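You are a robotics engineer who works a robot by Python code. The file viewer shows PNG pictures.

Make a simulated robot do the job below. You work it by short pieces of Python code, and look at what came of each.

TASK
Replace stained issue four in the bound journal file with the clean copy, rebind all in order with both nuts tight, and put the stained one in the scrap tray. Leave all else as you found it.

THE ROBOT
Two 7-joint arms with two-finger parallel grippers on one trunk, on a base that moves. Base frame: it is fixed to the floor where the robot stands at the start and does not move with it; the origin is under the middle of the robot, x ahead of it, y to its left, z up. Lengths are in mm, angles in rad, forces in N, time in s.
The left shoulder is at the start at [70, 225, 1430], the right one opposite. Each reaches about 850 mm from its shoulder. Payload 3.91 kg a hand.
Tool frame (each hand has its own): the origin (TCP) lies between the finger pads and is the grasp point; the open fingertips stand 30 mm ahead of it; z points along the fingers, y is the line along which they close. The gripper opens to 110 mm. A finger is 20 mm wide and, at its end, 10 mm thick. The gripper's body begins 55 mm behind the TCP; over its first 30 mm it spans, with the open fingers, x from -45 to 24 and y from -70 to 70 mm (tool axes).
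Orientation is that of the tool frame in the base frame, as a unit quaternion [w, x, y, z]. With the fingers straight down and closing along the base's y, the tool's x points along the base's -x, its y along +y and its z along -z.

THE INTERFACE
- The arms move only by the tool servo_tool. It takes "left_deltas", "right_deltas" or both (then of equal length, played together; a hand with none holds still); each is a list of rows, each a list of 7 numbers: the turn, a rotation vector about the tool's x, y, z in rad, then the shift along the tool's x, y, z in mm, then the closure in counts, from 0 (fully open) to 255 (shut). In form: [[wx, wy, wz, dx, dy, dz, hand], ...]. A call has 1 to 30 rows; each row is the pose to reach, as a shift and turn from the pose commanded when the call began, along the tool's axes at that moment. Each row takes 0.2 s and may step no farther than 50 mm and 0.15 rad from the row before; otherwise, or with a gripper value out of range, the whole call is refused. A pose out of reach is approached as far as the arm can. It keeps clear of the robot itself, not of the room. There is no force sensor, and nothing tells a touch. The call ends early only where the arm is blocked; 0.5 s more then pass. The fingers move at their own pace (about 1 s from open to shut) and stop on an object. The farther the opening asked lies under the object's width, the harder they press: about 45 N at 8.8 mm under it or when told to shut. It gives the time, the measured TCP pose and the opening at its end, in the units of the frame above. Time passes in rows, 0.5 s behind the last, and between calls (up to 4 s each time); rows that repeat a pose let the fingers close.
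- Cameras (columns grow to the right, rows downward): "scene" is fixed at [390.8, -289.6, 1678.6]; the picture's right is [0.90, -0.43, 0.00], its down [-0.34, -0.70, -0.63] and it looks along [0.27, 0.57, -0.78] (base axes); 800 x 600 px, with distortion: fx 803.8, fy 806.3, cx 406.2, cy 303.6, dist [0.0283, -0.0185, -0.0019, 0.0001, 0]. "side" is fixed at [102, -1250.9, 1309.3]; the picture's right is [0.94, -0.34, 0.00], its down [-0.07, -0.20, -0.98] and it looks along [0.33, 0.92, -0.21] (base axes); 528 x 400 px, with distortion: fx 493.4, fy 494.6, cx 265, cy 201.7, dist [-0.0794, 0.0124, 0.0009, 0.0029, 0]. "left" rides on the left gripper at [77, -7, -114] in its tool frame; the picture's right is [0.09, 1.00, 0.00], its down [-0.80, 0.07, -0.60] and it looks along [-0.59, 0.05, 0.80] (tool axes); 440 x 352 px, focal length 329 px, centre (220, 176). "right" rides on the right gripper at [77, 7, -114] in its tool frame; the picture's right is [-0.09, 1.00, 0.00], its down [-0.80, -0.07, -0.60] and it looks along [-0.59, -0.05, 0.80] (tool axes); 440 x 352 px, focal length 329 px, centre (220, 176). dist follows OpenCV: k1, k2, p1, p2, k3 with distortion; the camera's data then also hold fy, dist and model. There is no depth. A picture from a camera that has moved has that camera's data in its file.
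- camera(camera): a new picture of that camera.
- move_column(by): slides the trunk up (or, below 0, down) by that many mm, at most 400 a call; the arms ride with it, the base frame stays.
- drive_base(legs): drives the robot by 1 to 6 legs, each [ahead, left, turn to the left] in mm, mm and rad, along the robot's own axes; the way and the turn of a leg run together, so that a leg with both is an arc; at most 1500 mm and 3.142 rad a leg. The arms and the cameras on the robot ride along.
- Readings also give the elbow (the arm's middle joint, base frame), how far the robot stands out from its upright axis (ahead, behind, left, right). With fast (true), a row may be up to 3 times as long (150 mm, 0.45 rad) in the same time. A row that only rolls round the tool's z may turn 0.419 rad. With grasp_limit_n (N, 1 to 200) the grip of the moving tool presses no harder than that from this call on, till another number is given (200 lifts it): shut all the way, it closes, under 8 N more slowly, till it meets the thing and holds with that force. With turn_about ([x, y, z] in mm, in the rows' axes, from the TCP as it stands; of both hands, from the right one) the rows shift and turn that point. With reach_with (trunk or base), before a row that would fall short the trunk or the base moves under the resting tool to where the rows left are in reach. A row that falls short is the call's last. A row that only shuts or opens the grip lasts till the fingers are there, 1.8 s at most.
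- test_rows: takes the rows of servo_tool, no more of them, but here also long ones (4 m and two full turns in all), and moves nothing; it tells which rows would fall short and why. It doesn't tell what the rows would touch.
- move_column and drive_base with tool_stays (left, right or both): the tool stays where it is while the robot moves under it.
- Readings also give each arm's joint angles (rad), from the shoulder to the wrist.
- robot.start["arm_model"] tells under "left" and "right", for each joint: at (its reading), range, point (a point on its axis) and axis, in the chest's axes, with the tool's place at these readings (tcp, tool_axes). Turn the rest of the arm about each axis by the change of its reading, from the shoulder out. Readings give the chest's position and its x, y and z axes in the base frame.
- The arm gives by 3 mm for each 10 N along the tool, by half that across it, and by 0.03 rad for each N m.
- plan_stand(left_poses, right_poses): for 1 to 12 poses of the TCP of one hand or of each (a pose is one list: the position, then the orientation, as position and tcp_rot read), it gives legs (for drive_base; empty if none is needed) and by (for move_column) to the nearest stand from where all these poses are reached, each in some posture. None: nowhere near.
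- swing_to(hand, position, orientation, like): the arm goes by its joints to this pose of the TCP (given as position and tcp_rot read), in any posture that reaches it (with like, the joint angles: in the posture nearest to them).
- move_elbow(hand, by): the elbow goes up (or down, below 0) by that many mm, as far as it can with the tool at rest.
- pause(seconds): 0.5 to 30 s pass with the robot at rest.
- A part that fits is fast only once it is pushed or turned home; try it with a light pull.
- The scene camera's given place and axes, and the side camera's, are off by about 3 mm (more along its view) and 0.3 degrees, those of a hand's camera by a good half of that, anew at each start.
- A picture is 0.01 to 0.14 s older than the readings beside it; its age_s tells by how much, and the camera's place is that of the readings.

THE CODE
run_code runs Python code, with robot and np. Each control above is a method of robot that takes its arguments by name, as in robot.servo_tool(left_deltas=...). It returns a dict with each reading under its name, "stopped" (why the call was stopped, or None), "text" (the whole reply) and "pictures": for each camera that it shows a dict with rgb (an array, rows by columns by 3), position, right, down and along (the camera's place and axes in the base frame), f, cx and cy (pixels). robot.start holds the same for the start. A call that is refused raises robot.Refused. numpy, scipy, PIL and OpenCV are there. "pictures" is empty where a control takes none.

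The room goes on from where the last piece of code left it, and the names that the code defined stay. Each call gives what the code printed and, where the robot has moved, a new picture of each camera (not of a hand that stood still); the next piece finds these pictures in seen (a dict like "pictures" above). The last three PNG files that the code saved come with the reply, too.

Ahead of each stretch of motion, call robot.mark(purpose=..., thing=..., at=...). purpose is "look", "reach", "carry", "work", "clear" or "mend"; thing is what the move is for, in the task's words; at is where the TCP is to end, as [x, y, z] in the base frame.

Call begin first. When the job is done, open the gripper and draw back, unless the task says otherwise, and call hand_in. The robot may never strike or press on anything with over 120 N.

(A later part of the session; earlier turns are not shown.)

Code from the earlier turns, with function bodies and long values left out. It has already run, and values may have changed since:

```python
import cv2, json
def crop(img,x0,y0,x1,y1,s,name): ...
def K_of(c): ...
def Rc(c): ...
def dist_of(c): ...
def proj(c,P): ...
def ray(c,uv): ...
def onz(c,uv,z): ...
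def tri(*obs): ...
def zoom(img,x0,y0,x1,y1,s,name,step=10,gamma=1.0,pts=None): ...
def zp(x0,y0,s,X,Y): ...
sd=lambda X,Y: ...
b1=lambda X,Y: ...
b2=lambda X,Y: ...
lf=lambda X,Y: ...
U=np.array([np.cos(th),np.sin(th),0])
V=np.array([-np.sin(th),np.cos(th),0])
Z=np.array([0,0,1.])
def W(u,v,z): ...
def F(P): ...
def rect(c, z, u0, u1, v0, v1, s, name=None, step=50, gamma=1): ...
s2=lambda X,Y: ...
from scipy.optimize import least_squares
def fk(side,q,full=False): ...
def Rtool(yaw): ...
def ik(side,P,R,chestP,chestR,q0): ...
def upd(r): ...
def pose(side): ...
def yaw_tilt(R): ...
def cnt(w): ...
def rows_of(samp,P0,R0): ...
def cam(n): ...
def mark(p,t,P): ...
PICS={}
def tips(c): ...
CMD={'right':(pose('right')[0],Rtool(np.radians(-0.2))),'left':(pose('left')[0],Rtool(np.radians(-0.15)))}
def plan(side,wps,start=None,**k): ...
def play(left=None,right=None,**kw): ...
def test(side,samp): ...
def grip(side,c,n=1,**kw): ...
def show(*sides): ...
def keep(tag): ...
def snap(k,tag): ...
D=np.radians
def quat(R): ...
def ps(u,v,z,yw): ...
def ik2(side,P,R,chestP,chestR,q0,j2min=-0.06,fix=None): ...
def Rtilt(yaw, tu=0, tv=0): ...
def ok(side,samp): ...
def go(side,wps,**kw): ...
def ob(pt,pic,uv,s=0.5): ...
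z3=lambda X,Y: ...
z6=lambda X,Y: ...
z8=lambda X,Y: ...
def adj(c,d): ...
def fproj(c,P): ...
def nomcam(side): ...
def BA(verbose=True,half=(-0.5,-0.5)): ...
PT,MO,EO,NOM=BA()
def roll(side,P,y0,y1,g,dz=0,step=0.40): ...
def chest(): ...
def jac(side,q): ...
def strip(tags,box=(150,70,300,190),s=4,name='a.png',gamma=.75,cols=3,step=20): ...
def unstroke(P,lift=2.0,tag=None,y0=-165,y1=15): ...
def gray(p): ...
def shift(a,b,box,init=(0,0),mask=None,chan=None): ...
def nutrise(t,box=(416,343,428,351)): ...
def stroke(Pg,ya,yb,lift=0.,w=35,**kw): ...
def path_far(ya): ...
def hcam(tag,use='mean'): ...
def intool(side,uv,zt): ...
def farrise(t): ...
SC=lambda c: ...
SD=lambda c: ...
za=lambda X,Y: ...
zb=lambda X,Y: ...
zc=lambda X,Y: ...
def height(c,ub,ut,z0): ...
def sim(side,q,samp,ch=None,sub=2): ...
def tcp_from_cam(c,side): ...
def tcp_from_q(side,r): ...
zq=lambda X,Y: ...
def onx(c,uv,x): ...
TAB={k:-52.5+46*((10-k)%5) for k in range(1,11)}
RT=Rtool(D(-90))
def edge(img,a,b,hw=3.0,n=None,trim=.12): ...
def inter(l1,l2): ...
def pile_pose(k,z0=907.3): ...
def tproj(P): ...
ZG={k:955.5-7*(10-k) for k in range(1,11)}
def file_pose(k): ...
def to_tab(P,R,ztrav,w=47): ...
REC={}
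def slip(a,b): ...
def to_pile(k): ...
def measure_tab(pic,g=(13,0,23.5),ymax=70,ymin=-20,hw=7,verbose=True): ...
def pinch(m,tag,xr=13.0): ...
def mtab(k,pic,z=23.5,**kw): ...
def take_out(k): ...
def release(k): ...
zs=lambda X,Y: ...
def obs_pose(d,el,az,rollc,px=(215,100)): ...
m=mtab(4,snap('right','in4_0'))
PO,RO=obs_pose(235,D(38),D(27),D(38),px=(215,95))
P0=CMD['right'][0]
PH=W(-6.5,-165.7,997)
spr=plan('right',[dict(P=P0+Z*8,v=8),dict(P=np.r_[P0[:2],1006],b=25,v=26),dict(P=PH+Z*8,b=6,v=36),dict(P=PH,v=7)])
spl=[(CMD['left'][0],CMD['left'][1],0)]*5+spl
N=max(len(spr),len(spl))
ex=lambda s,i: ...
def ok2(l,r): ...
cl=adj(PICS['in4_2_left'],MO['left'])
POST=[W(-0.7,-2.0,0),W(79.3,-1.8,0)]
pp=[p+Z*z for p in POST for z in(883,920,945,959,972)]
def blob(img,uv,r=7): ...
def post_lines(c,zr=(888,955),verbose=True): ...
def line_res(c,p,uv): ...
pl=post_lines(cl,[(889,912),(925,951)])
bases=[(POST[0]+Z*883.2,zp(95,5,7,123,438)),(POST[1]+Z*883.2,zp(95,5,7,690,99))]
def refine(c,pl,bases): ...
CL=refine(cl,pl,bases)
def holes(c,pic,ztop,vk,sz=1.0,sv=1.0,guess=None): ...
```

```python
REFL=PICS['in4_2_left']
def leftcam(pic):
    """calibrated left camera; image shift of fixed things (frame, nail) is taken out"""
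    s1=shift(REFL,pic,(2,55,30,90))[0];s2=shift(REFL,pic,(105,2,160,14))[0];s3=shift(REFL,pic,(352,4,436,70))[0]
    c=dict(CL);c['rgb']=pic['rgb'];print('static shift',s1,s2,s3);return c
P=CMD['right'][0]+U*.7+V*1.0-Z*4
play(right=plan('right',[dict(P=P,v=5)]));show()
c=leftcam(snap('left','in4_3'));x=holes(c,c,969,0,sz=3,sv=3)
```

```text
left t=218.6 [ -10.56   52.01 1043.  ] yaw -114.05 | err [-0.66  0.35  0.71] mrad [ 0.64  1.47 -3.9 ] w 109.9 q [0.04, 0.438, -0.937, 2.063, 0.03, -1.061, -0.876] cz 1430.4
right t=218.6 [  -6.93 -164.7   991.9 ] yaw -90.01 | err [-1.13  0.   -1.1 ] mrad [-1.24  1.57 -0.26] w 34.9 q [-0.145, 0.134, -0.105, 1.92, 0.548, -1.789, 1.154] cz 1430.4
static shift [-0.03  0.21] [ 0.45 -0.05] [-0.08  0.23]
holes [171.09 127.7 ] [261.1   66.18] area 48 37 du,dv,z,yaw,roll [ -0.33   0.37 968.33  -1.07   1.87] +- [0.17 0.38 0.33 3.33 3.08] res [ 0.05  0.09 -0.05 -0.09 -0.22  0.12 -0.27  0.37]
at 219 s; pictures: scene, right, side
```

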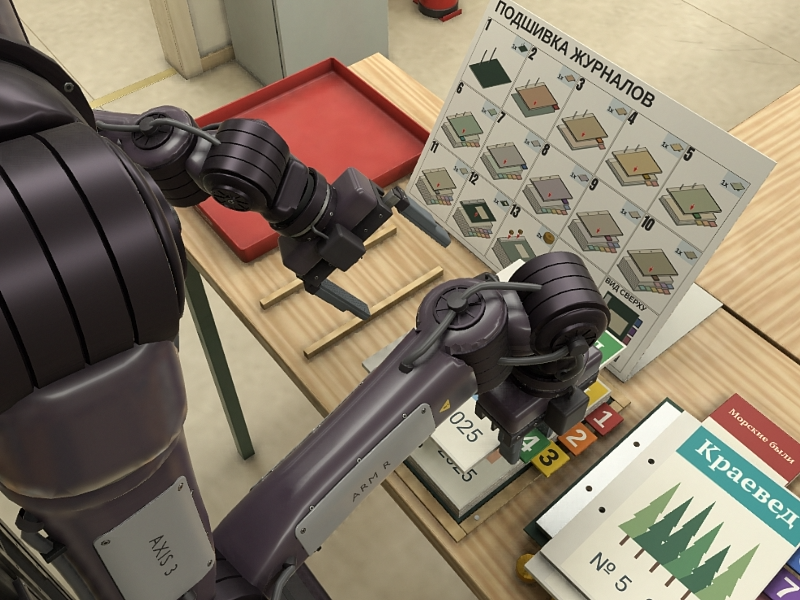

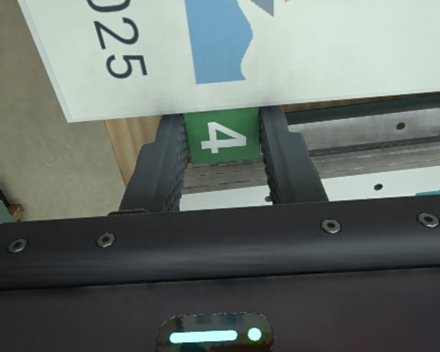

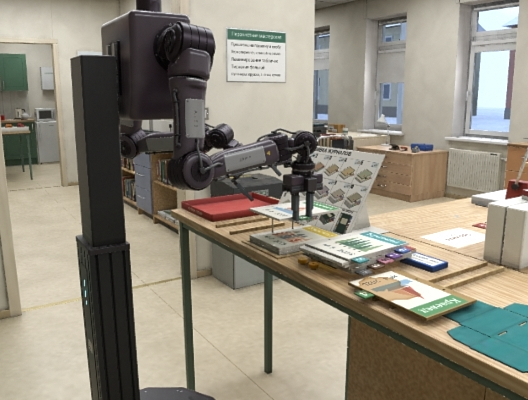

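```python
def leftcam(pic,verbose=False):
    s1=shift(REFL,pic,(2,55,30,90))[0];s3=shift(REFL,pic,(352,4,436,70))[0];s=(s1+s3)/2
    c=dict(CL);c['rgb']=pic['rgb'];c['cx']=CL['cx']+s[0];c['cy']=CL['cy']+s[1];print('static shift',s1,s3);return c
mark('work','clean copy',W(-6,-165,913.5))
P=CMD['right'][0]+U*.3-V*.2-Z*6
play(right=plan('right',[dict(P=P,v=3)]));show('right')
c=leftcam(snap('left','in4_4'));x=holes(c,c,962.5,0,sz=3,sv=3);snap('right','in4_4');print(slip('in4_1','in4_4'))
strip(['in4_3_left','in4_4_left'],box=(140,40,290,150),s=4,cols=2,gamma=1)
```

```text
right t=219.7 [  -6.45 -166.14  985.4 ] yaw -90.09 | err [-0.95 -1.24 -1.6 ] mrad [-2.81  0.33 -1.5 ] w 34.9 q [-0.148, 0.124, -0.103, 1.908, 0.55, -1.772, 1.148] cz 1430.4
static shift [-0.   -0.13] [-0.03 -0.01]
holes [166.08 122.66] [255.74  61.97] area 49 36 du,dv,z,yaw,roll [ -0.57   1.05 962.89  -0.77   1.7 ] +- [0.17 0.37 0.34 3.3  3.15] res [ 0.07  0.05 -0.07 -0.06  0.13  0.35 -0.19  0.34]
(array([0.02, 0.02]), array([-0.02, -0.1 ]))
at 220 s; pictures: scene, right, side, a.png
```

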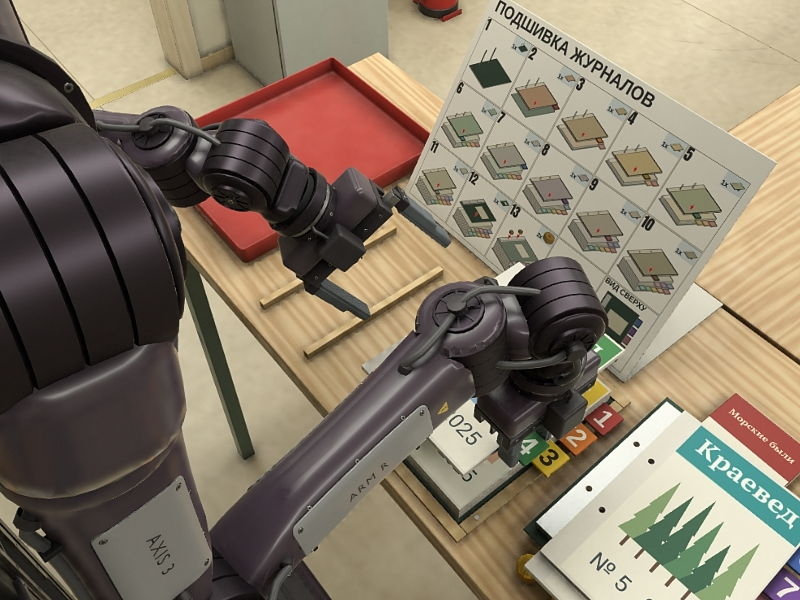

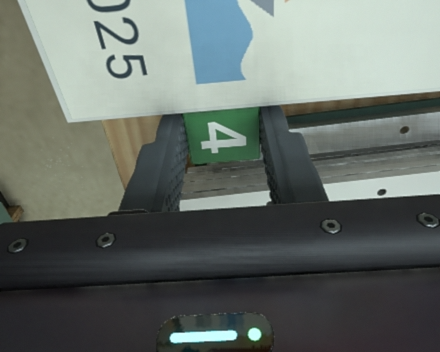

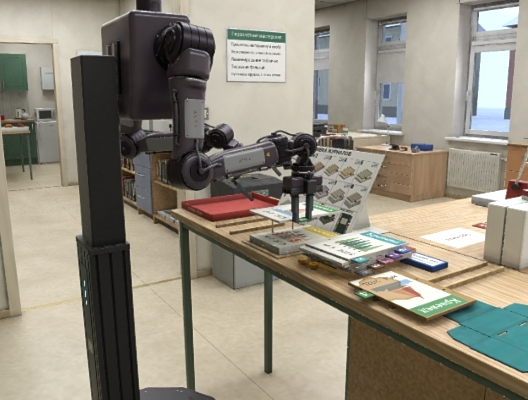

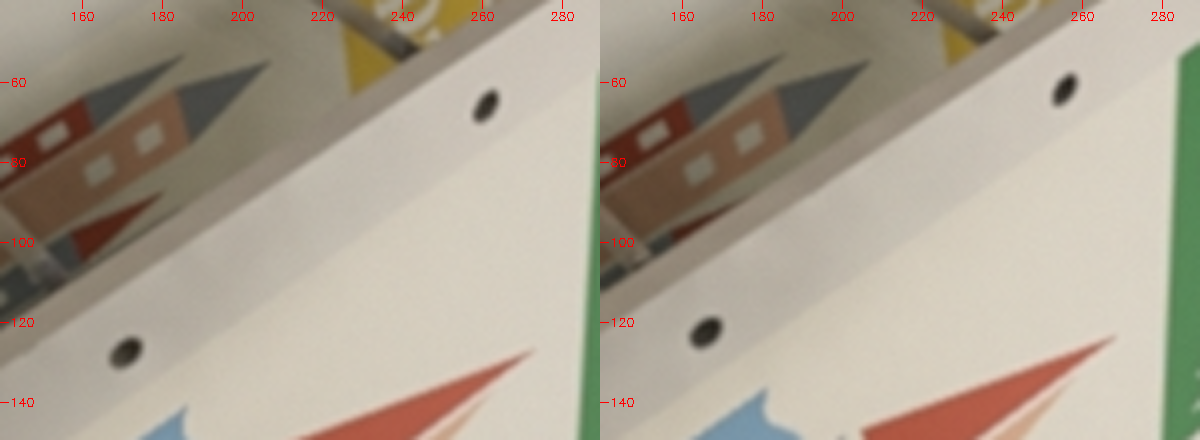

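```python
P=CMD['right'][0]+U*.3-V*.4-Z*8
play(right=plan('right',[dict(P=P,v=4)]));show('right')
c=leftcam(snap('left','in4_5'));snap('right','in4_5');print(slip('in4_1','in4_5'))
zoom(c['rgb'],140,40,290,150,8,'a.png',pts=fproj(c,[p+Z*z for p in POST for z in(955,959.5)]))
```

```text
right t=220.7 [  -5.05 -165.86  978.9 ] yaw -90.01 | err [ 0.15 -0.56 -0.1 ] mrad [-1.24  1.57 -0.26] w 34.9 q [-0.148, 0.112, -0.096, 1.885, 0.548, -1.751, 1.138] cz 1430.4
static shift [-0.26  0.23] [-0.08  0.21]
(array([0.01, 0.01]), array([-0.01, -0.08]))
at 221 s; pictures: scene, right, side, a.png
```

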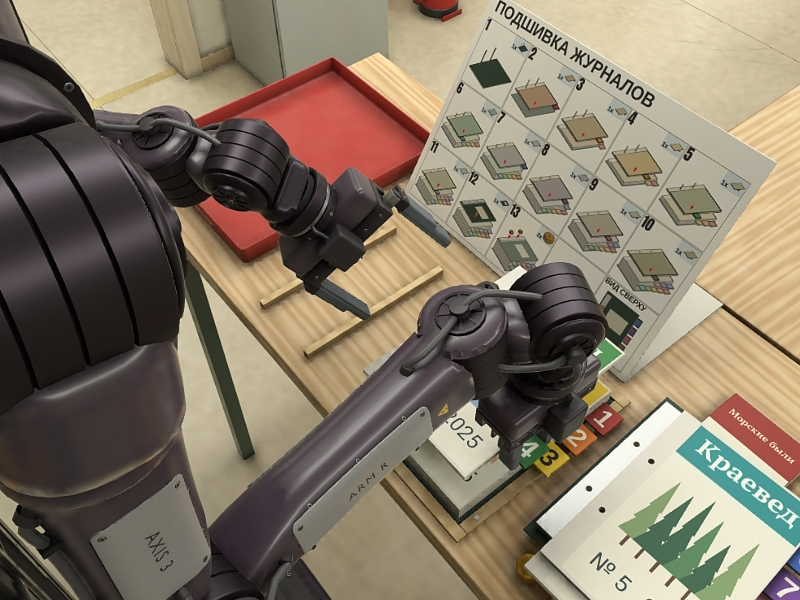

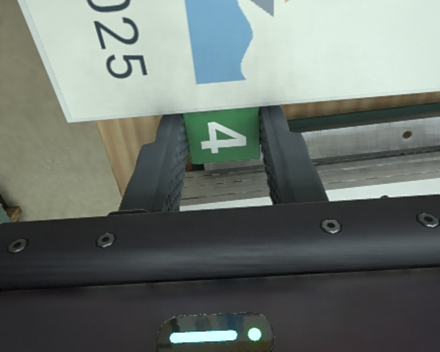

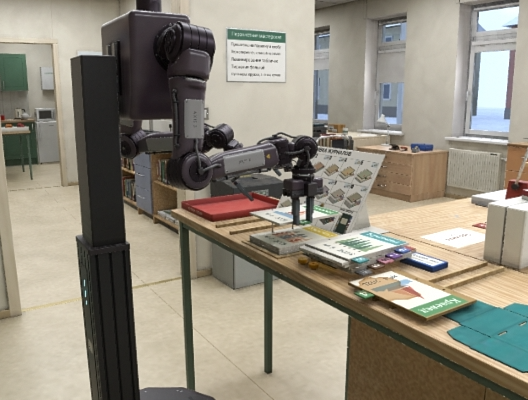

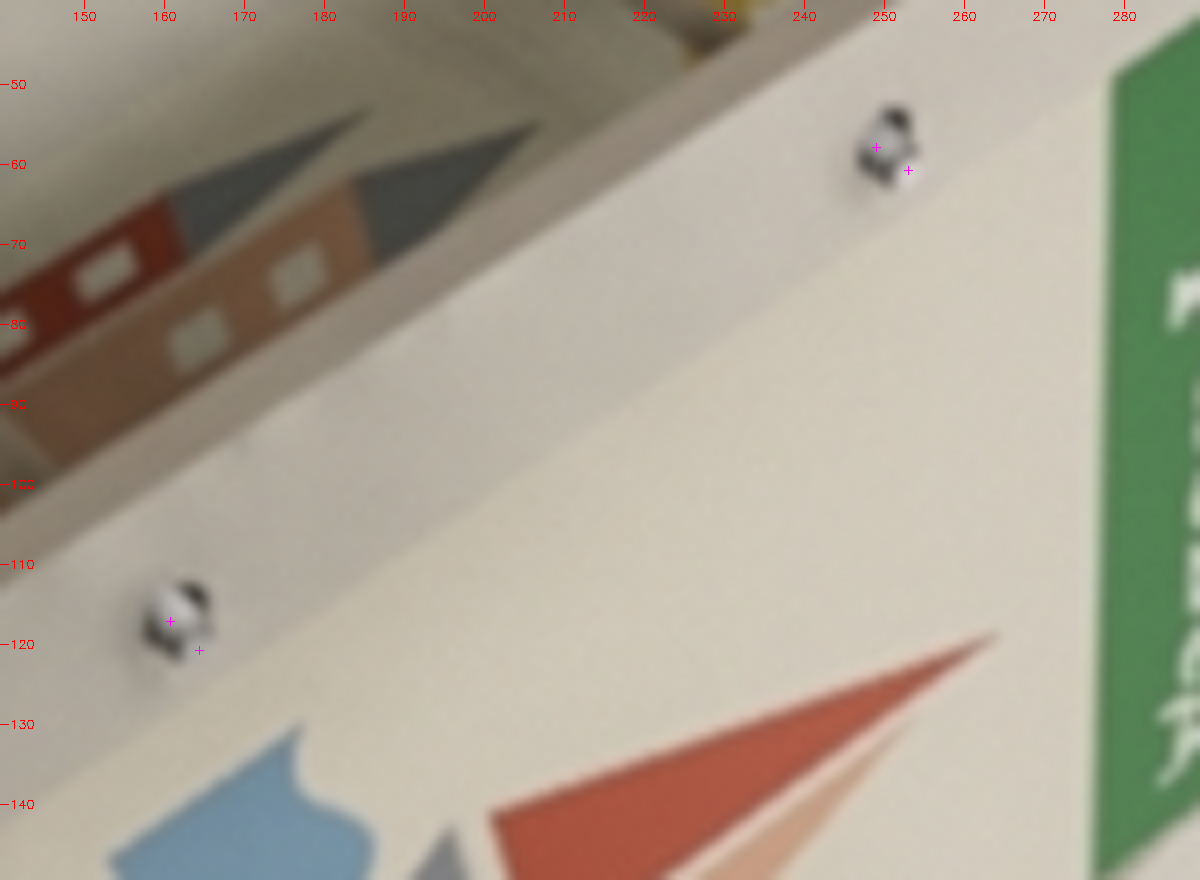

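```python
def slide_down(k,tag):
    P=CMD['right'][0].copy();P1=P.copy();P1[2]=ZG[k]-0.3;P1+= -U*0.4
    play(right=plan('right',[dict(P=P1+Z*7,v=14),dict(P=P1,v=5)]));show('right');snap('right',tag+'_6');print('slip',slip(tag+'_1',tag+'_6'))
def let_go(k,tag):
    mark('clear','clean copy' if k==4 else 'issue %d'%k,CMD['right'][0]+Z*30);grip('right',cnt(47));c=snap('right',tag+'_7');print('settle',slip(tag+'_6',tag+'_7'));mtab(k,c);snap('left',tag+'_7')
slide_down(4,'in4');let_go(4,'in4');show('right')
c=leftcam(PICS['in4_7_left'])
zoom(c['rgb'],0,0,300,140,4,'a.png',pts=fproj(c,[p+Z*z for p in POST for z in(890.3,959.3)]),gamma=.8,step=20)
```

```text
right t=222.3 [  -6.31 -165.56  914.2 ] yaw -90.01 | err [-0.71 -0.26  1.  ] mrad [-1.24  1.57 -0.26] w 34.9 q [-0.15, -0.005, -0.019, 1.705, 0.529, -1.552, 1.056] cz 1430.5
slip (array([0.01, 0.02]), array([-0.01, -0.05]))
settle (array([0.21, 0.93]), array([0.32, 1.06]))
tab (z=23.5): edge x 12.02  y -0.21  yaw 3.4 mrad  width 35.85 depth 29.73
right t=223.3 [  -6.1 -165.1  913.7] yaw -90.01 | err [-0.5  0.2  0.5] mrad [-1.24  1.57 -0.26] w 47.5 q [-0.148, -0.005, -0.021, 1.702, 0.529, -1.55, 1.058] cz 1430.4
static shift [0.18 0.12] [-0.05  0.21]
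at 223 s; pictures: scene, right, side, a.png
```

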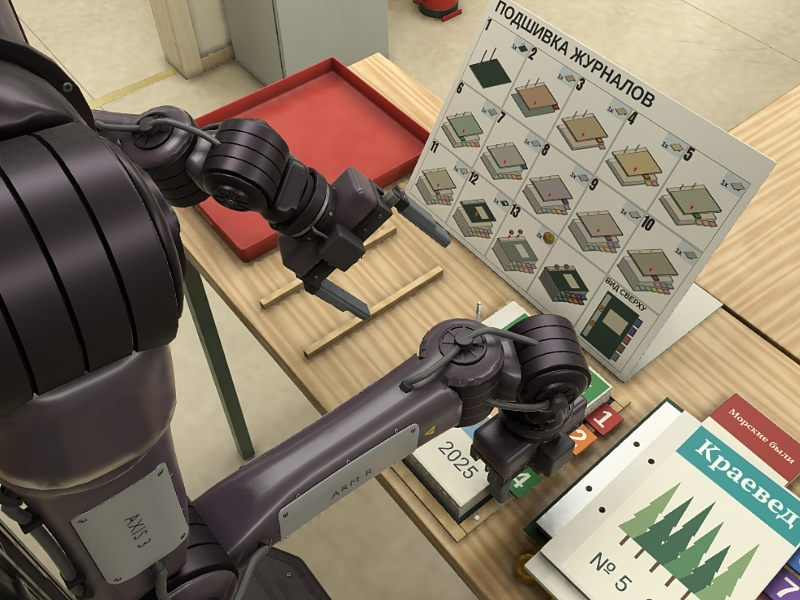

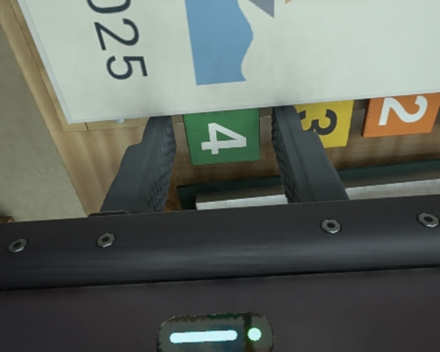

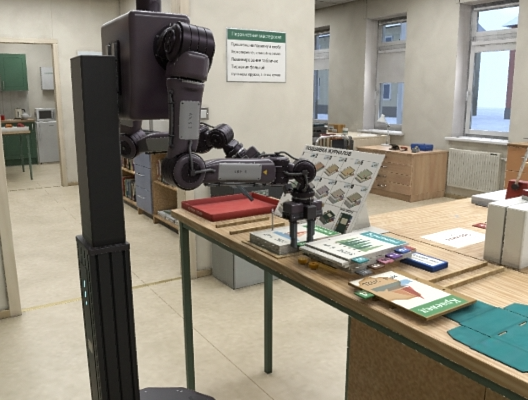

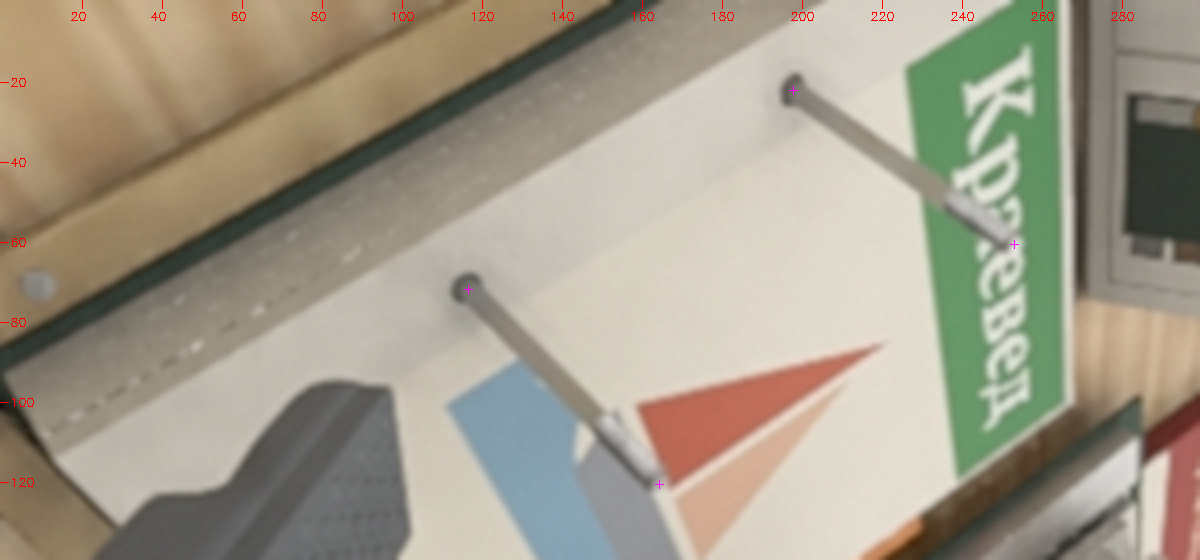

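```python
def fetch(k):
    P,R=REC[k]['cmd'];m0=REC[k]['m'];P=P+R@np.array([np.clip(m0[0]-12.8,-1,1)*.5,0,0])+Z*0.2
    tag='in%d'%k;mark('reach','issue %d'%k,P)
    play(right=ok('right',to_tab(P,R,990)));show('right');c=snap('right',tag+'_0');m=mtab(k,c)
    if abs(m[1])>3.5 or not 10<m[0]<16 or abs(m[5]-35.7)>1.2: raise RuntimeError('tab off')
    pinch(m,tag+'_1',xr=12.6)
    return m
def hover(k):
    tag='in%d'%k;m=measure_edge(k,PICS[tag+'_1_right'])
    P0=CMD['right'][0];PH=W(TAB[k]+0.7,-165.2-(m[0]-12.3),994.3)
    sp=plan('right',[dict(P=P0+Z*7,v=8),dict(P=np.r_[P0[:2],1005],b=30,v=26),dict(P=PH+Z*9,R=RT,b=6,v=36),dict(P=PH,v=5)])
    low=min([F(p)[2]-30.5 for p,_,_ in sp if F(p)[1]+178>-15]);assert low>963,low
    mark('carry','issue %d'%k,W(TAB[k],-165.5,ZG[k]));play(right=ok('right',sp));show('right');snap('right',tag+'_2');print('slip',slip(tag+'_1',tag+'_2'))
    return look(tag+'_2',970.5)
def measure_edge(k,pic,z0=23.5):
    T=lambda y:tproj([12.5,y,z0]);ya,yb=max(-55,-(TAB[k]+78)+3),min(70,157-TAB[k]-3)
    L=edge(pic['rgb'],T(ya),T(yb),4,trim=.03);a=intool('right',L[0],z0);b=intool('right',L[1],z0);yaw=(b[0]-a[0])/(b[1]-a[1]);x0=a[0]-yaw*a[1];print('edge x %.2f yaw %.1f'%(x0,yaw*1e3));return x0,yaw
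def look(tag,z):
    c=leftcam(snap('left',tag));return holes(c,c,z,0,sz=3,sv=3)
def spine_z(c,z,v=11.2):
    L=edge(c['rgb'],fproj(c,W(-25,v,z)),fproj(c,W(115,v,z)),3.5,trim=0.02);out=[]
    for uv in L:
        o,d=ray(c,uv);t=(v-F(o)[1])/(d@V);out.append((o+d*t)[2])
    return np.array(out)
for t,z in(('in4_2',973),('in4_3',968.3),('in4_4',962.9),('in4_5',955.5)): print(t,spine_z(leftcam(PICS[t+'_left']),z))
fetch(5);x=hover(5)
```

```text
static shift [-0.  0.] [0. 0.]
in4_2 [973.97 973.4 ]
static shift [-0.03  0.21] [-0.08  0.23]
in4_3 [967.6  967.35]
static shift [-0.   -0.13] [-0.03 -0.01]
in4_4 [961.55 961.47]
static shift [-0.26  0.23] [-0.08  0.21]
in4_5 [954.49 954.21]
right t=226.6 [ -22.63 -420.3   941.  ] yaw -87.31 | err [-1.76 -1.04  0.2 ] mrad [ 3.07  2.57 -5.42] w 47.5 q [0.108, 0.103, 0.658, 1.464, 0.374, -1.616, 0.482] cz 1430.4
tab (z=23.5): edge x 13.71  y 0.91  yaw 8.0 mrad  width 35.44 depth 29.84
right t=227.6 [ -22.83 -419.84  940.8 ] yaw -86.99 | err [-1.96 -0.58 -0.  ] mrad [0.25 2.82 0.18] w 35.1 q [0.106, 0.101, 0.658, 1.466, 0.372, -1.616, 0.478] cz 1430.4
edge x 13.17 yaw -5.1
right t=230.6 [ -53.1  -167.49  993.7 ] yaw -90.01 | err [-1.3  -1.42 -0.6 ] mrad [-0.59  7.19 -0.26] w 35.1 q [-0.304, 0.138, -0.087, 2.058, 0.545, -1.775, 1.155] cz 1429.4
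slip (array([ 0.01, -0.01]), array([-0.06,  0.18]))
static shift [-0.23 -0.07] [-0.    0.05]
holes [172.45 129.27] [261.97  67.67] area 47 37 du,dv,z,yaw,roll [ -0.05  -0.79 969.1   -0.58   0.52] +- [0.18 0.38 0.33 3.35 3.06] res [-0.01  0.06  0.02 -0.06 -0.47 -0.26 -0.15  0.1 ]
at 231 s; pictures: scene, right, side
```

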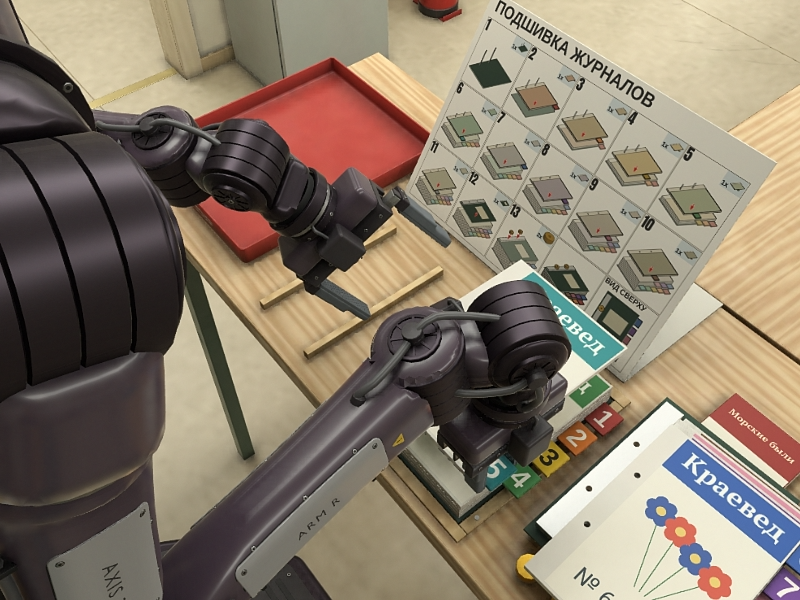

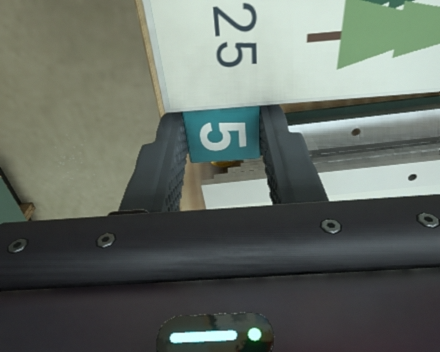

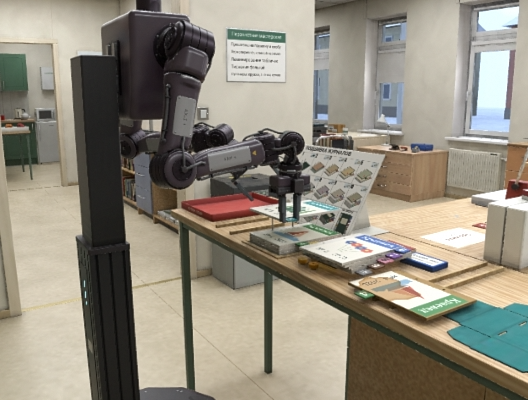

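```python
def thread(k,x):
    tag='in%d'%k
    P=CMD['right'][0]-U*(x[0]+0.1)-V*(x[1]-0.1)*.9
    gap=x[2]-7-959.3;d1=max(0,gap-1.8);tot=gap+6.5
    R=CMD['right'][1];sp=[(P-Z*d1,R,255)]
    n=int(np.ceil((tot-d1)/3.0));sp+=[(P-Z*(d1+(tot-d1)*i/n),R,255) for i in range(1,n+1)]
    mark('work','issue %d'%k,W(TAB[k],-165.5,ZG[k]));play(right=sp);show('right')
    c=leftcam(snap('left',tag+'_4'));snap('right',tag+'_4');zs=spine_z(c,x[2]-tot);print('spine z',zs,'expected',x[2]-tot,'slip',slip(tag+'_1',tag+'_4'))
    zoom(c['rgb'],140,40,290,150,5,'a.png')
    return zs.max()<x[2]-tot+2.0
if thread(5,x):
    slide_down(5,'in5');let_go(5,'in5')
```

```text
right t=231.7 [ -54.06 -166.75  984.1 ] yaw -90.01 | err [-2.21 -1.47 -0.9 ] mrad [ 2.48 -3.14 -0.26] w 35.1 q [-0.314, 0.115, -0.079, 2.042, 0.548, -1.737, 1.136] cz 1429.4
static shift [-0.17  0.27] [-0.02  0.25]
spine z [960.73 962.04] expected 959.8 slip (array([ 0.01, -0.01]), array([-0.02,  0.18]))
at 232 s; pictures: scene, right, side, a.png
```

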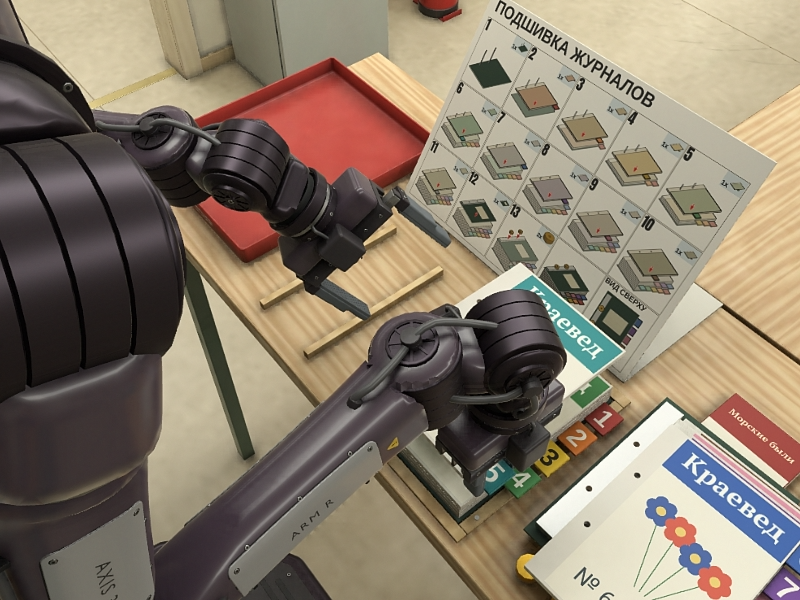

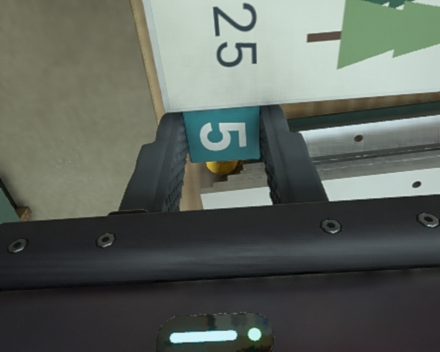

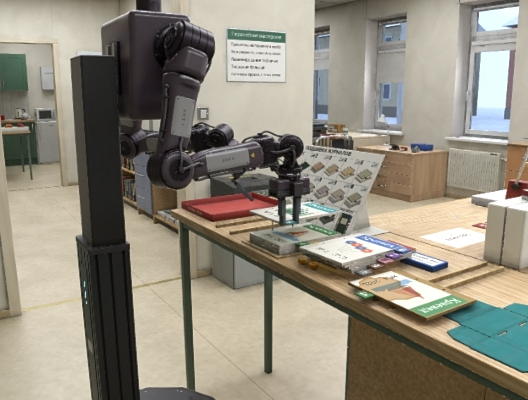

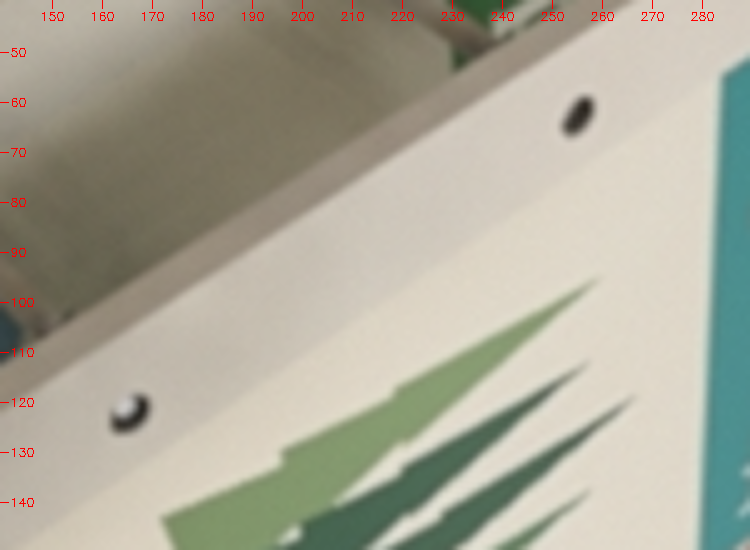

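```python
slide_down(5,'in5');let_go(5,'in5');show('right')
c=leftcam(PICS['in5_7_left']);print(spine_z(c,897.3))
zoom(c['rgb'],0,0,300,140,4,'a.png',pts=fproj(c,[p+Z*z for p in POST for z in(897.3,959.3)]),gamma=.8,step=20)
```

```text
right t=233.5 [ -52.83 -164.57  920.4 ] yaw -90.01 | err [-0.58  0.7   0.2 ] mrad [ 2.48 -3.14 -0.26] w 35.1 q [-0.305, -0.012, -0.014, 1.859, 0.532, -1.545, 1.044] cz 1429.5
slip (array([0.01, 0.  ]), array([-0.09,  0.21]))
settle (array([6.03, 3.22]), array([5.45, 3.71]))
tab (z=23.5): edge x 11.13  y 2.41  yaw 11.9 mrad  width 35.95 depth 29.98
right t=234.5 [ -53.03 -164.12  920.2 ] yaw -90.01 | err [-0.78  1.16  0.  ] mrad [ 2.81 -0.33 -0.26] w 47.4 q [-0.304, -0.01, -0.017, 1.857, 0.534, -1.546, 1.045] cz 1430.1
static shift [0.26 0.01] [0.   0.09]
code45:12: RuntimeWarning: invalid value encountered in scalar divide
  pts.append((ts[i],(w*ss[lo:hi]).sum()/w.sum()))
Traceback (most recent call last):
  File "code69", line 3, in <module>
    c=leftcam(PICS['in5_7_left']);print(spine_z(c,897.3))
                                        ~~~~~~~^^^^^^^^^
  File "code67", line 22, in spine_z
    L=edge(c['rgb'],fproj(c,W(-25,v,z)),fproj(c,W(115,v,z)),3.5,trim=0.02);out=[]
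  File "code45", line 15, in edge
    p=np.polyfit(pts[m,0],pts[m,1],1);r=pts[:,1]-np.polyval(p,pts[:,0]);m=np.abs(r)<max(.25,2*np.std(r[m]))
TypeError: expected non-empty vector for x
at 235 s; pictures: scene, right, side
```

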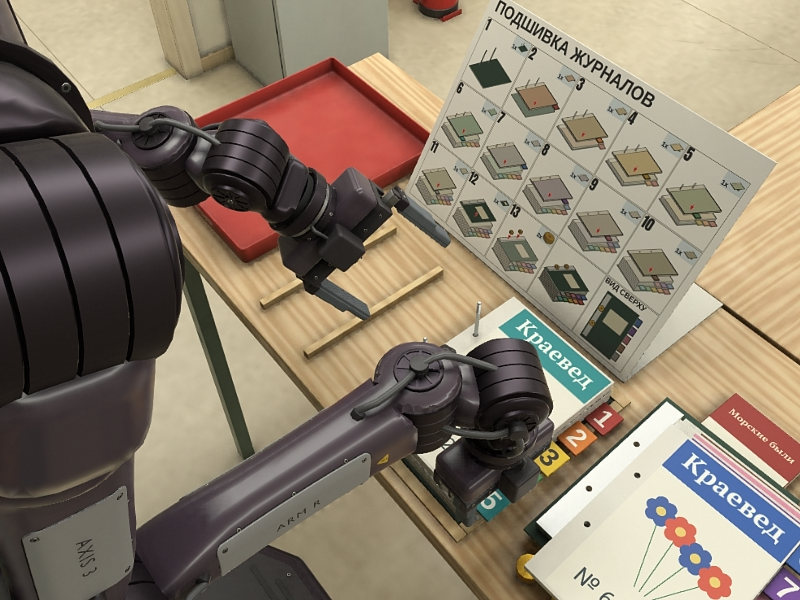

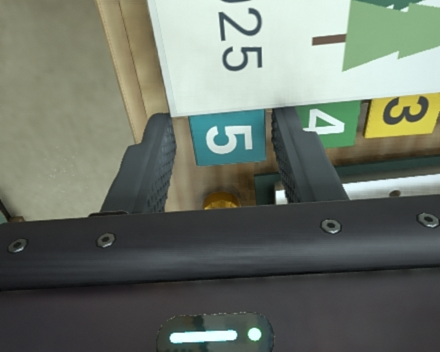

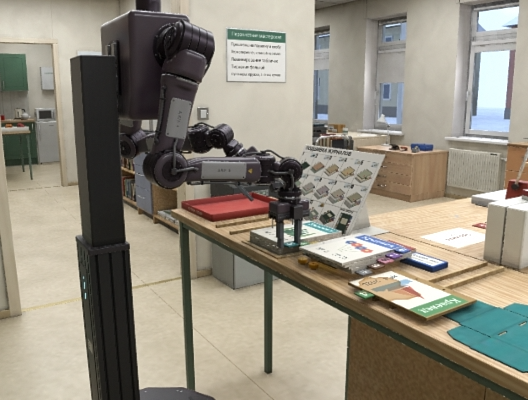

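```python
print('lower tabs',shift(PICS['in5_6_right'],PICS['in5_7_right'],(365,105,435,138)))
c=leftcam(PICS['in5_7_left'])
zoom(c['rgb'],0,0,300,140,4,'a.png',pts=fproj(c,[p+Z*z for p in POST for z in(897.3,959.3)]),gamma=.8,step=20)
strip(['in5_6_right','in5_7_right','out5_0_right'],box=(140,0,440,215),s=2,cols=2,gamma=.9,name='b.png')
keep('y');strip(['y_scene','in4_2_scene'],box=(440,280,640,470),s=3,cols=2,name='c.png',gamma=1)
```

```text
lower tabs (array([1.04, 0.91]), 2.1)
static shift [0.26 0.01] [0.   0.09]
at 235 s; pictures: a.png, b.png, c.png
```

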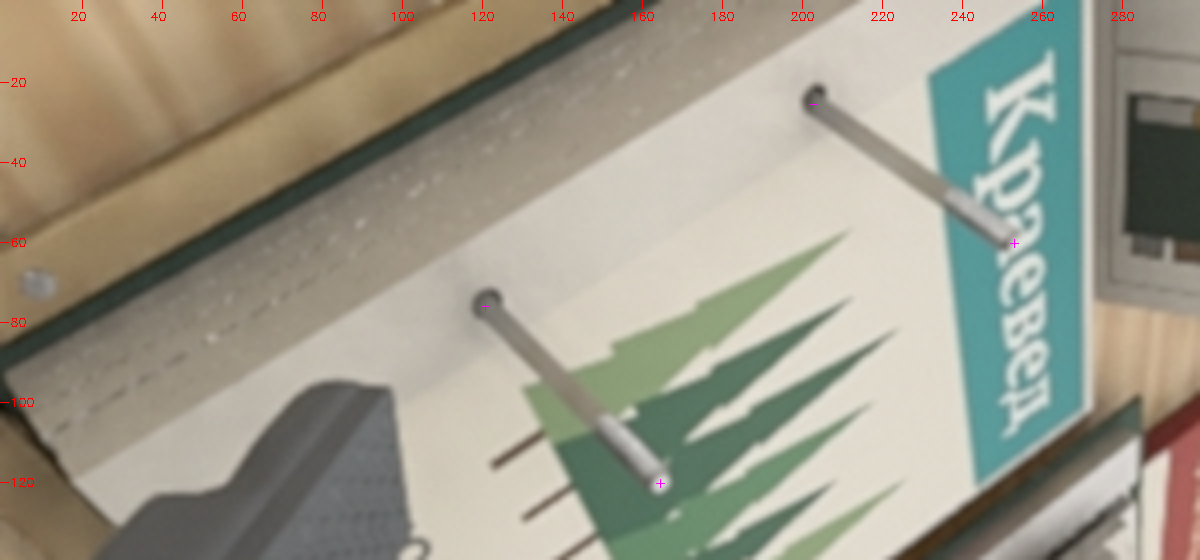

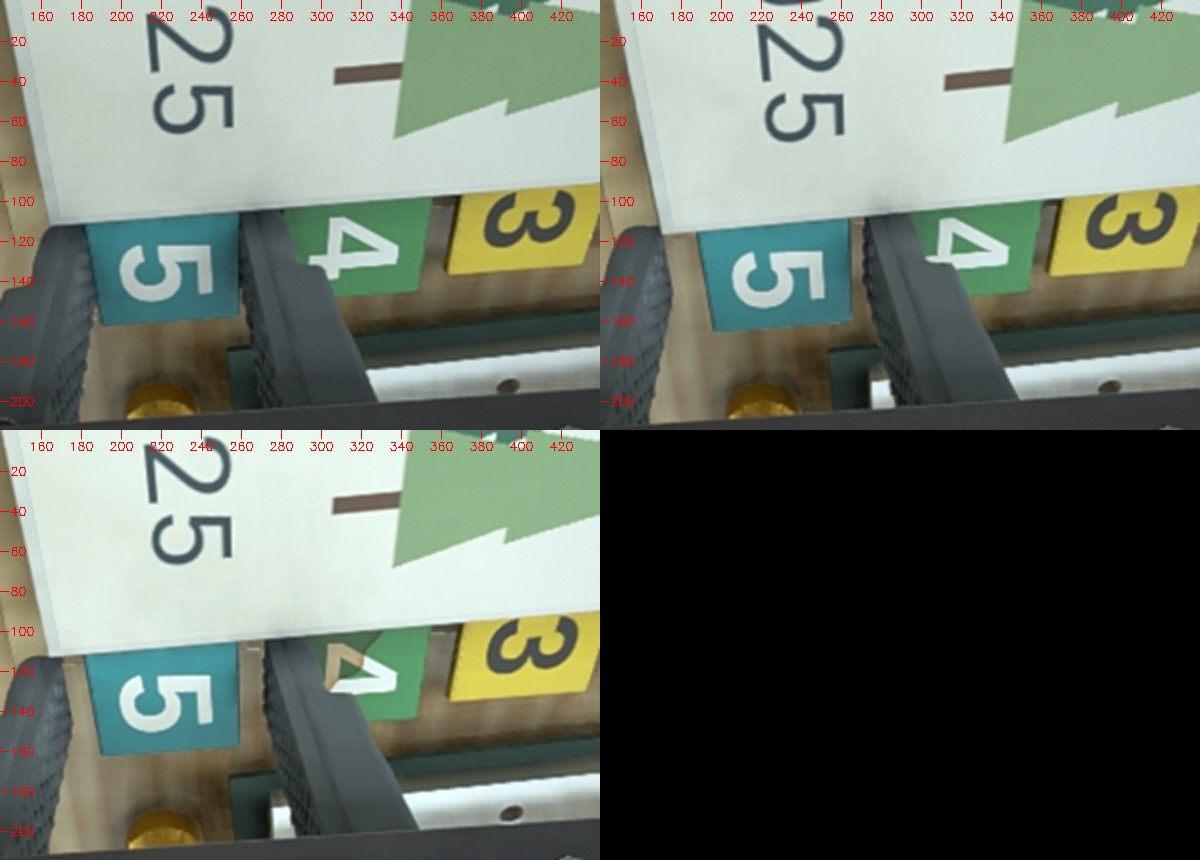

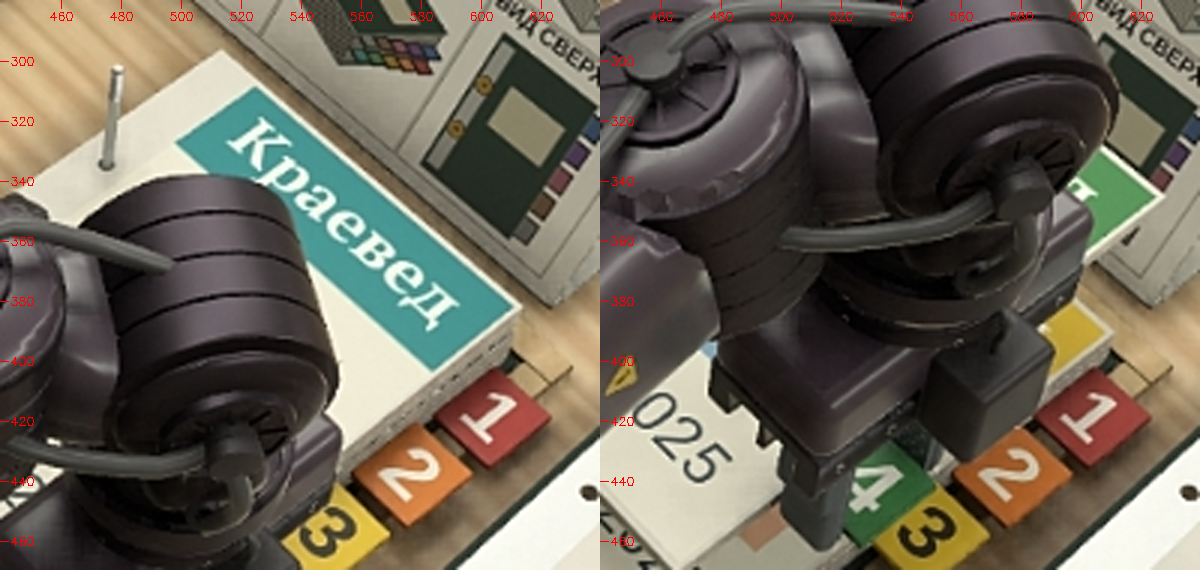

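```python
mark('mend','issue 5',CMD['right'][0]);grip('right',255);show('right');c=snap('right','in5_8')
print('tab4',shift(PICS['in5_6_right'],c,(305,104,352,146)),'tab3',shift(PICS['in5_6_right'],c,(365,105,435,138)),'5',slip('in5_6','in5_8'))
P=CMD['right'][0]+Z*1.3-V*0.8;R=CMD['right'][1]
play(right=[(P,R,255),(P,R,255),(P,R,cnt(47))]);show('right');c=snap('right','in5_9')
print('tab4',shift(PICS['in5_6_right'],c,(305,104,352,146)),'tab3',shift(PICS['in5_6_right'],c,(365,105,435,138)),'5',slip('in5_6','in5_9'));mtab(5,c)
strip(['in5_7_right','in5_8_right','in5_9_right','out5_0_right'],box=(140,0,440,215),s=2,cols=2,gamma=.9,name='b.png')
```

```text
right t=235.5 [ -52.43 -165.08  920.6 ] yaw -90.01 | err [-0.18  0.2   0.4 ] mrad [ 0.    0.   -0.26] w 35.2 q [-0.302, -0.01, -0.017, 1.855, 0.534, -1.546, 1.045] cz 1430.2
tab4 (array([-0.87,  1.01]), 2.3) tab3 (array([-1.35,  1.16]), 2.4) 5 (array([0.33, 2.93]), array([-0.28,  3.66]))
right t=236.8 [ -52.2  -165.85  921.  ] yaw -90.01 | err [ 0.05  0.22 -0.5 ] mrad [ 0.    0.   -0.26] w 47.2 q [-0.305, -0.007, -0.019, 1.861, 0.536, -1.55, 1.047] cz 1430.7
tab4 (array([ 1.24, -1.54]), 18.0) tab3 (array([ 0.56, -1.12]), 2.1) 5 (array([0.2 , 1.57]), array([-0.38,  2.42]))
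tab (z=23.5): edge x 12.20  y -0.07  yaw 0.6 mrad  width 35.91 depth 29.74
at 237 s; pictures: scene, side, b.png
```

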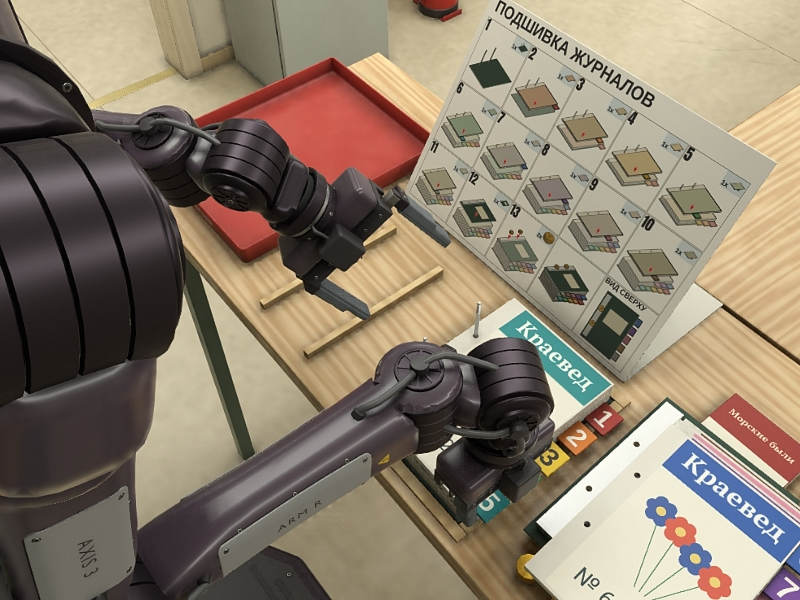

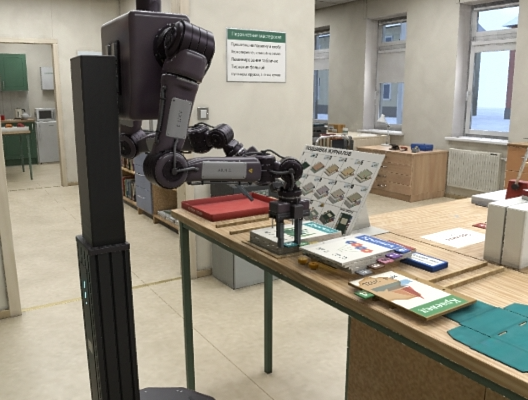

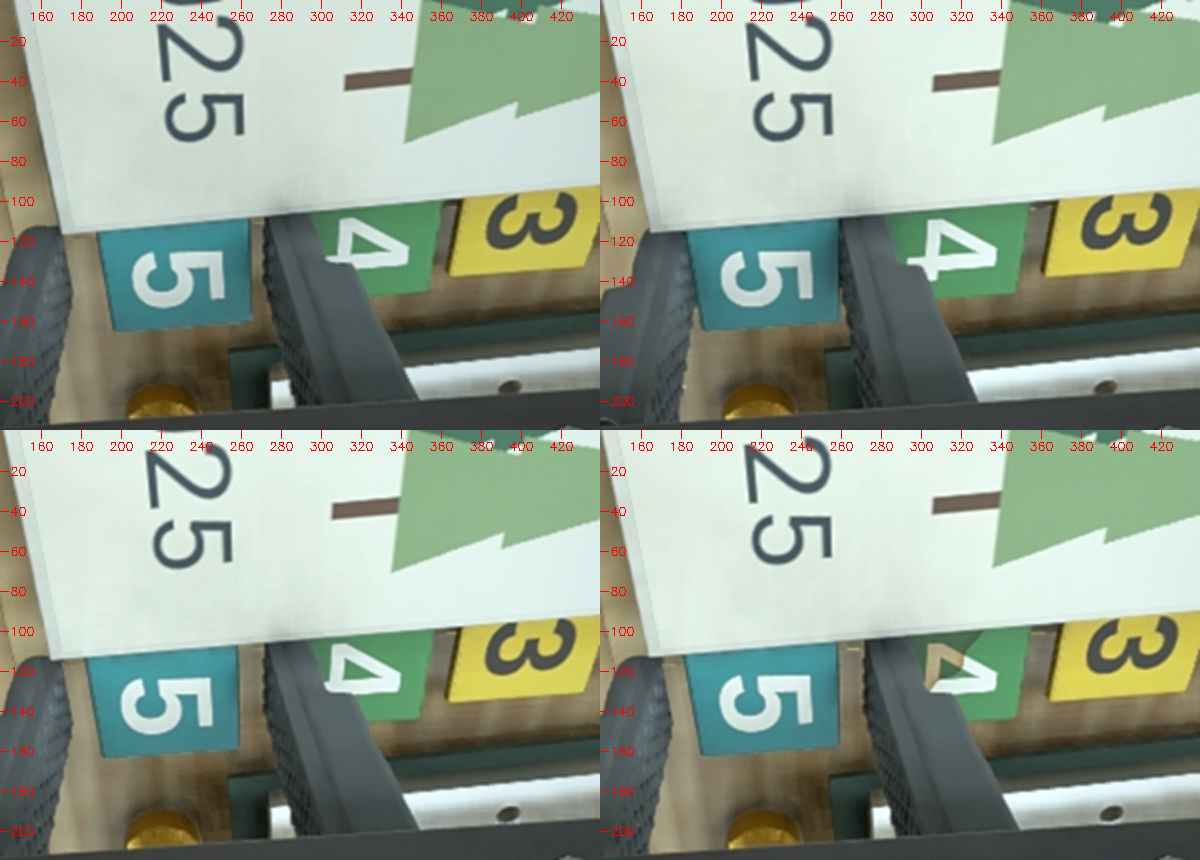

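```python
def slide_down(k,tag):
    P=CMD['right'][0].copy();P1=P.copy();P1[2]=ZG[k]+0.9
    play(right=plan('right',[dict(P=P1+Z*7,v=14),dict(P=P1,v=5)]));show('right');snap('right',tag+'_6');print('slip',slip(tag+'_1',tag+'_6'))
def fetch(k):
    P,R=REC[k]['cmd'];m0=REC[k]['m'];P=P+R@np.array([np.clip(m0[0]-13,-1,1)*.7,0,0])+Z*0.6
    tag='in%d'%k;mark('reach','issue %d'%k,P)
    play(right=ok('right',to_tab(P,R,990)));show('right');c=snap('right',tag+'_0');m=mtab(k,c)
    if abs(m[1])>3.5 or not 10<m[0]<16 or abs(m[5]-35.7)>1.2: raise RuntimeError('tab off')
    pinch(m,tag+'_1',xr=13)
    return m
def thread(k,x):
    tag='in%d'%k
    P=CMD['right'][0]-U*(x[0]+0.0)-V*(x[1]-0.1)*.9
    gap=x[2]-7-959.3;d1=max(0,gap-1.8);tot=gap+6.5
    R=CMD['right'][1];sp=[(P-Z*d1,R,255)]
    n=int(np.ceil((tot-d1)/3.0));sp+=[(P-Z*(d1+(tot-d1)*i/n),R,255) for i in range(1,n+1)]
    mark('work','issue %d'%k,W(TAB[k],-165.5,ZG[k]));play(right=sp);show('right')
    c=leftcam(snap('left',tag+'_4'));snap('right',tag+'_4');zs=spine_z(c,x[2]-tot+.5);print('spine z',zs,'expected',x[2]-tot,'slip',slip(tag+'_1',tag+'_4'))
    zoom(c['rgb'],140,40,290,150,5,'a.png')
    return zs.max()<962.8
fetch(6);x=hover(6)
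if abs(x[0])<2 and abs(x[1])<2 and x[2]>967.5:
    if thread(6,x): slide_down(6,'in6');let_go(6,'in6')
```

```text
right t=240.8 [ 143.04 -410.41  934.1 ] yaw -87.40 | err [ 0.17 -0.82 -0.1 ] mrad [ 4.1  -1.79 -7.02] w 47.2 q [0.597, 0.269, 0.447, 0.768, 0.246, -1.405, 0.761] cz 1430.6
tab (z=23.5): edge x 14.29  y -0.45  yaw 6.7 mrad  width 35.28 depth 29.68
right t=242.1 [ 144.07 -409.52  933.9 ] yaw -87.40 | err [ 1.61 -0.94 -0.3 ] mrad [ 5.63 -0.51 -7.02] w 35.2 q [0.592, 0.265, 0.445, 0.775, 0.25, -1.41, 0.761] cz 1430.6
edge x 12.15 yaw 3.3
right t=245.2 [ 131.24 -165.59  994.1 ] yaw -90.01 | err [-0.96 -0.54 -0.2 ] mrad [ 0.92 -4.38 -0.26] w 35.2 q [0.312, 0.059, -0.093, 1.41, 0.548, -1.737, 1.094] cz 1431.1
slip (array([-0.  ,  0.02]), array([ 0.06, -0.02]))
static shift [-0.32  0.23] [-0.12  0.25]
holes [172.26 128.89] [262.37  67.34] area 48 36 du,dv,z,yaw,roll [ -0.05   0.13 969.54  -1.75   2.99] +- [0.17 0.38 0.33 3.34 3.07] res [ 0.08  0.14 -0.08 -0.15 -0.32  0.04 -0.44  0.6 ]
right t=246.2 [ 131.03 -164.31  985.3 ] yaw -90.01 | err [-1.22  0.77  0.74] mrad [ 0.92 -4.38 -0.26] w 35.2 q [0.311, 0.047, -0.082, 1.389, 0.546, -1.709, 1.089] cz 1431.1
static shift [-0.25  0.38] [-0.14  0.3 ]
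spine z [958.95 958.98] expected 959.8 slip (array([-0.  ,  0.02]), array([ 0.09, -0.  ]))
right t=248.3 [ 132.67 -165.2   929.1 ] yaw -90.01 | err [ 0.42 -0.13  0.7 ] mrad [ 4.38  0.92 -0.26] w 35.2 q [0.316, -0.023, 0.005, 1.225, 0.513, -1.532, 1.056] cz 1431.1
slip (array([0.  , 0.04]), array([-0.04,  0.09]))
settle (array([-0.74,  1.35]), array([-0.72,  1.43]))
tab (z=23.5): edge x 12.11  y -0.58  yaw 21.6 mrad  width 35.28 depth 30.65
at 250 s; pictures: scene, right, side, a.png
```

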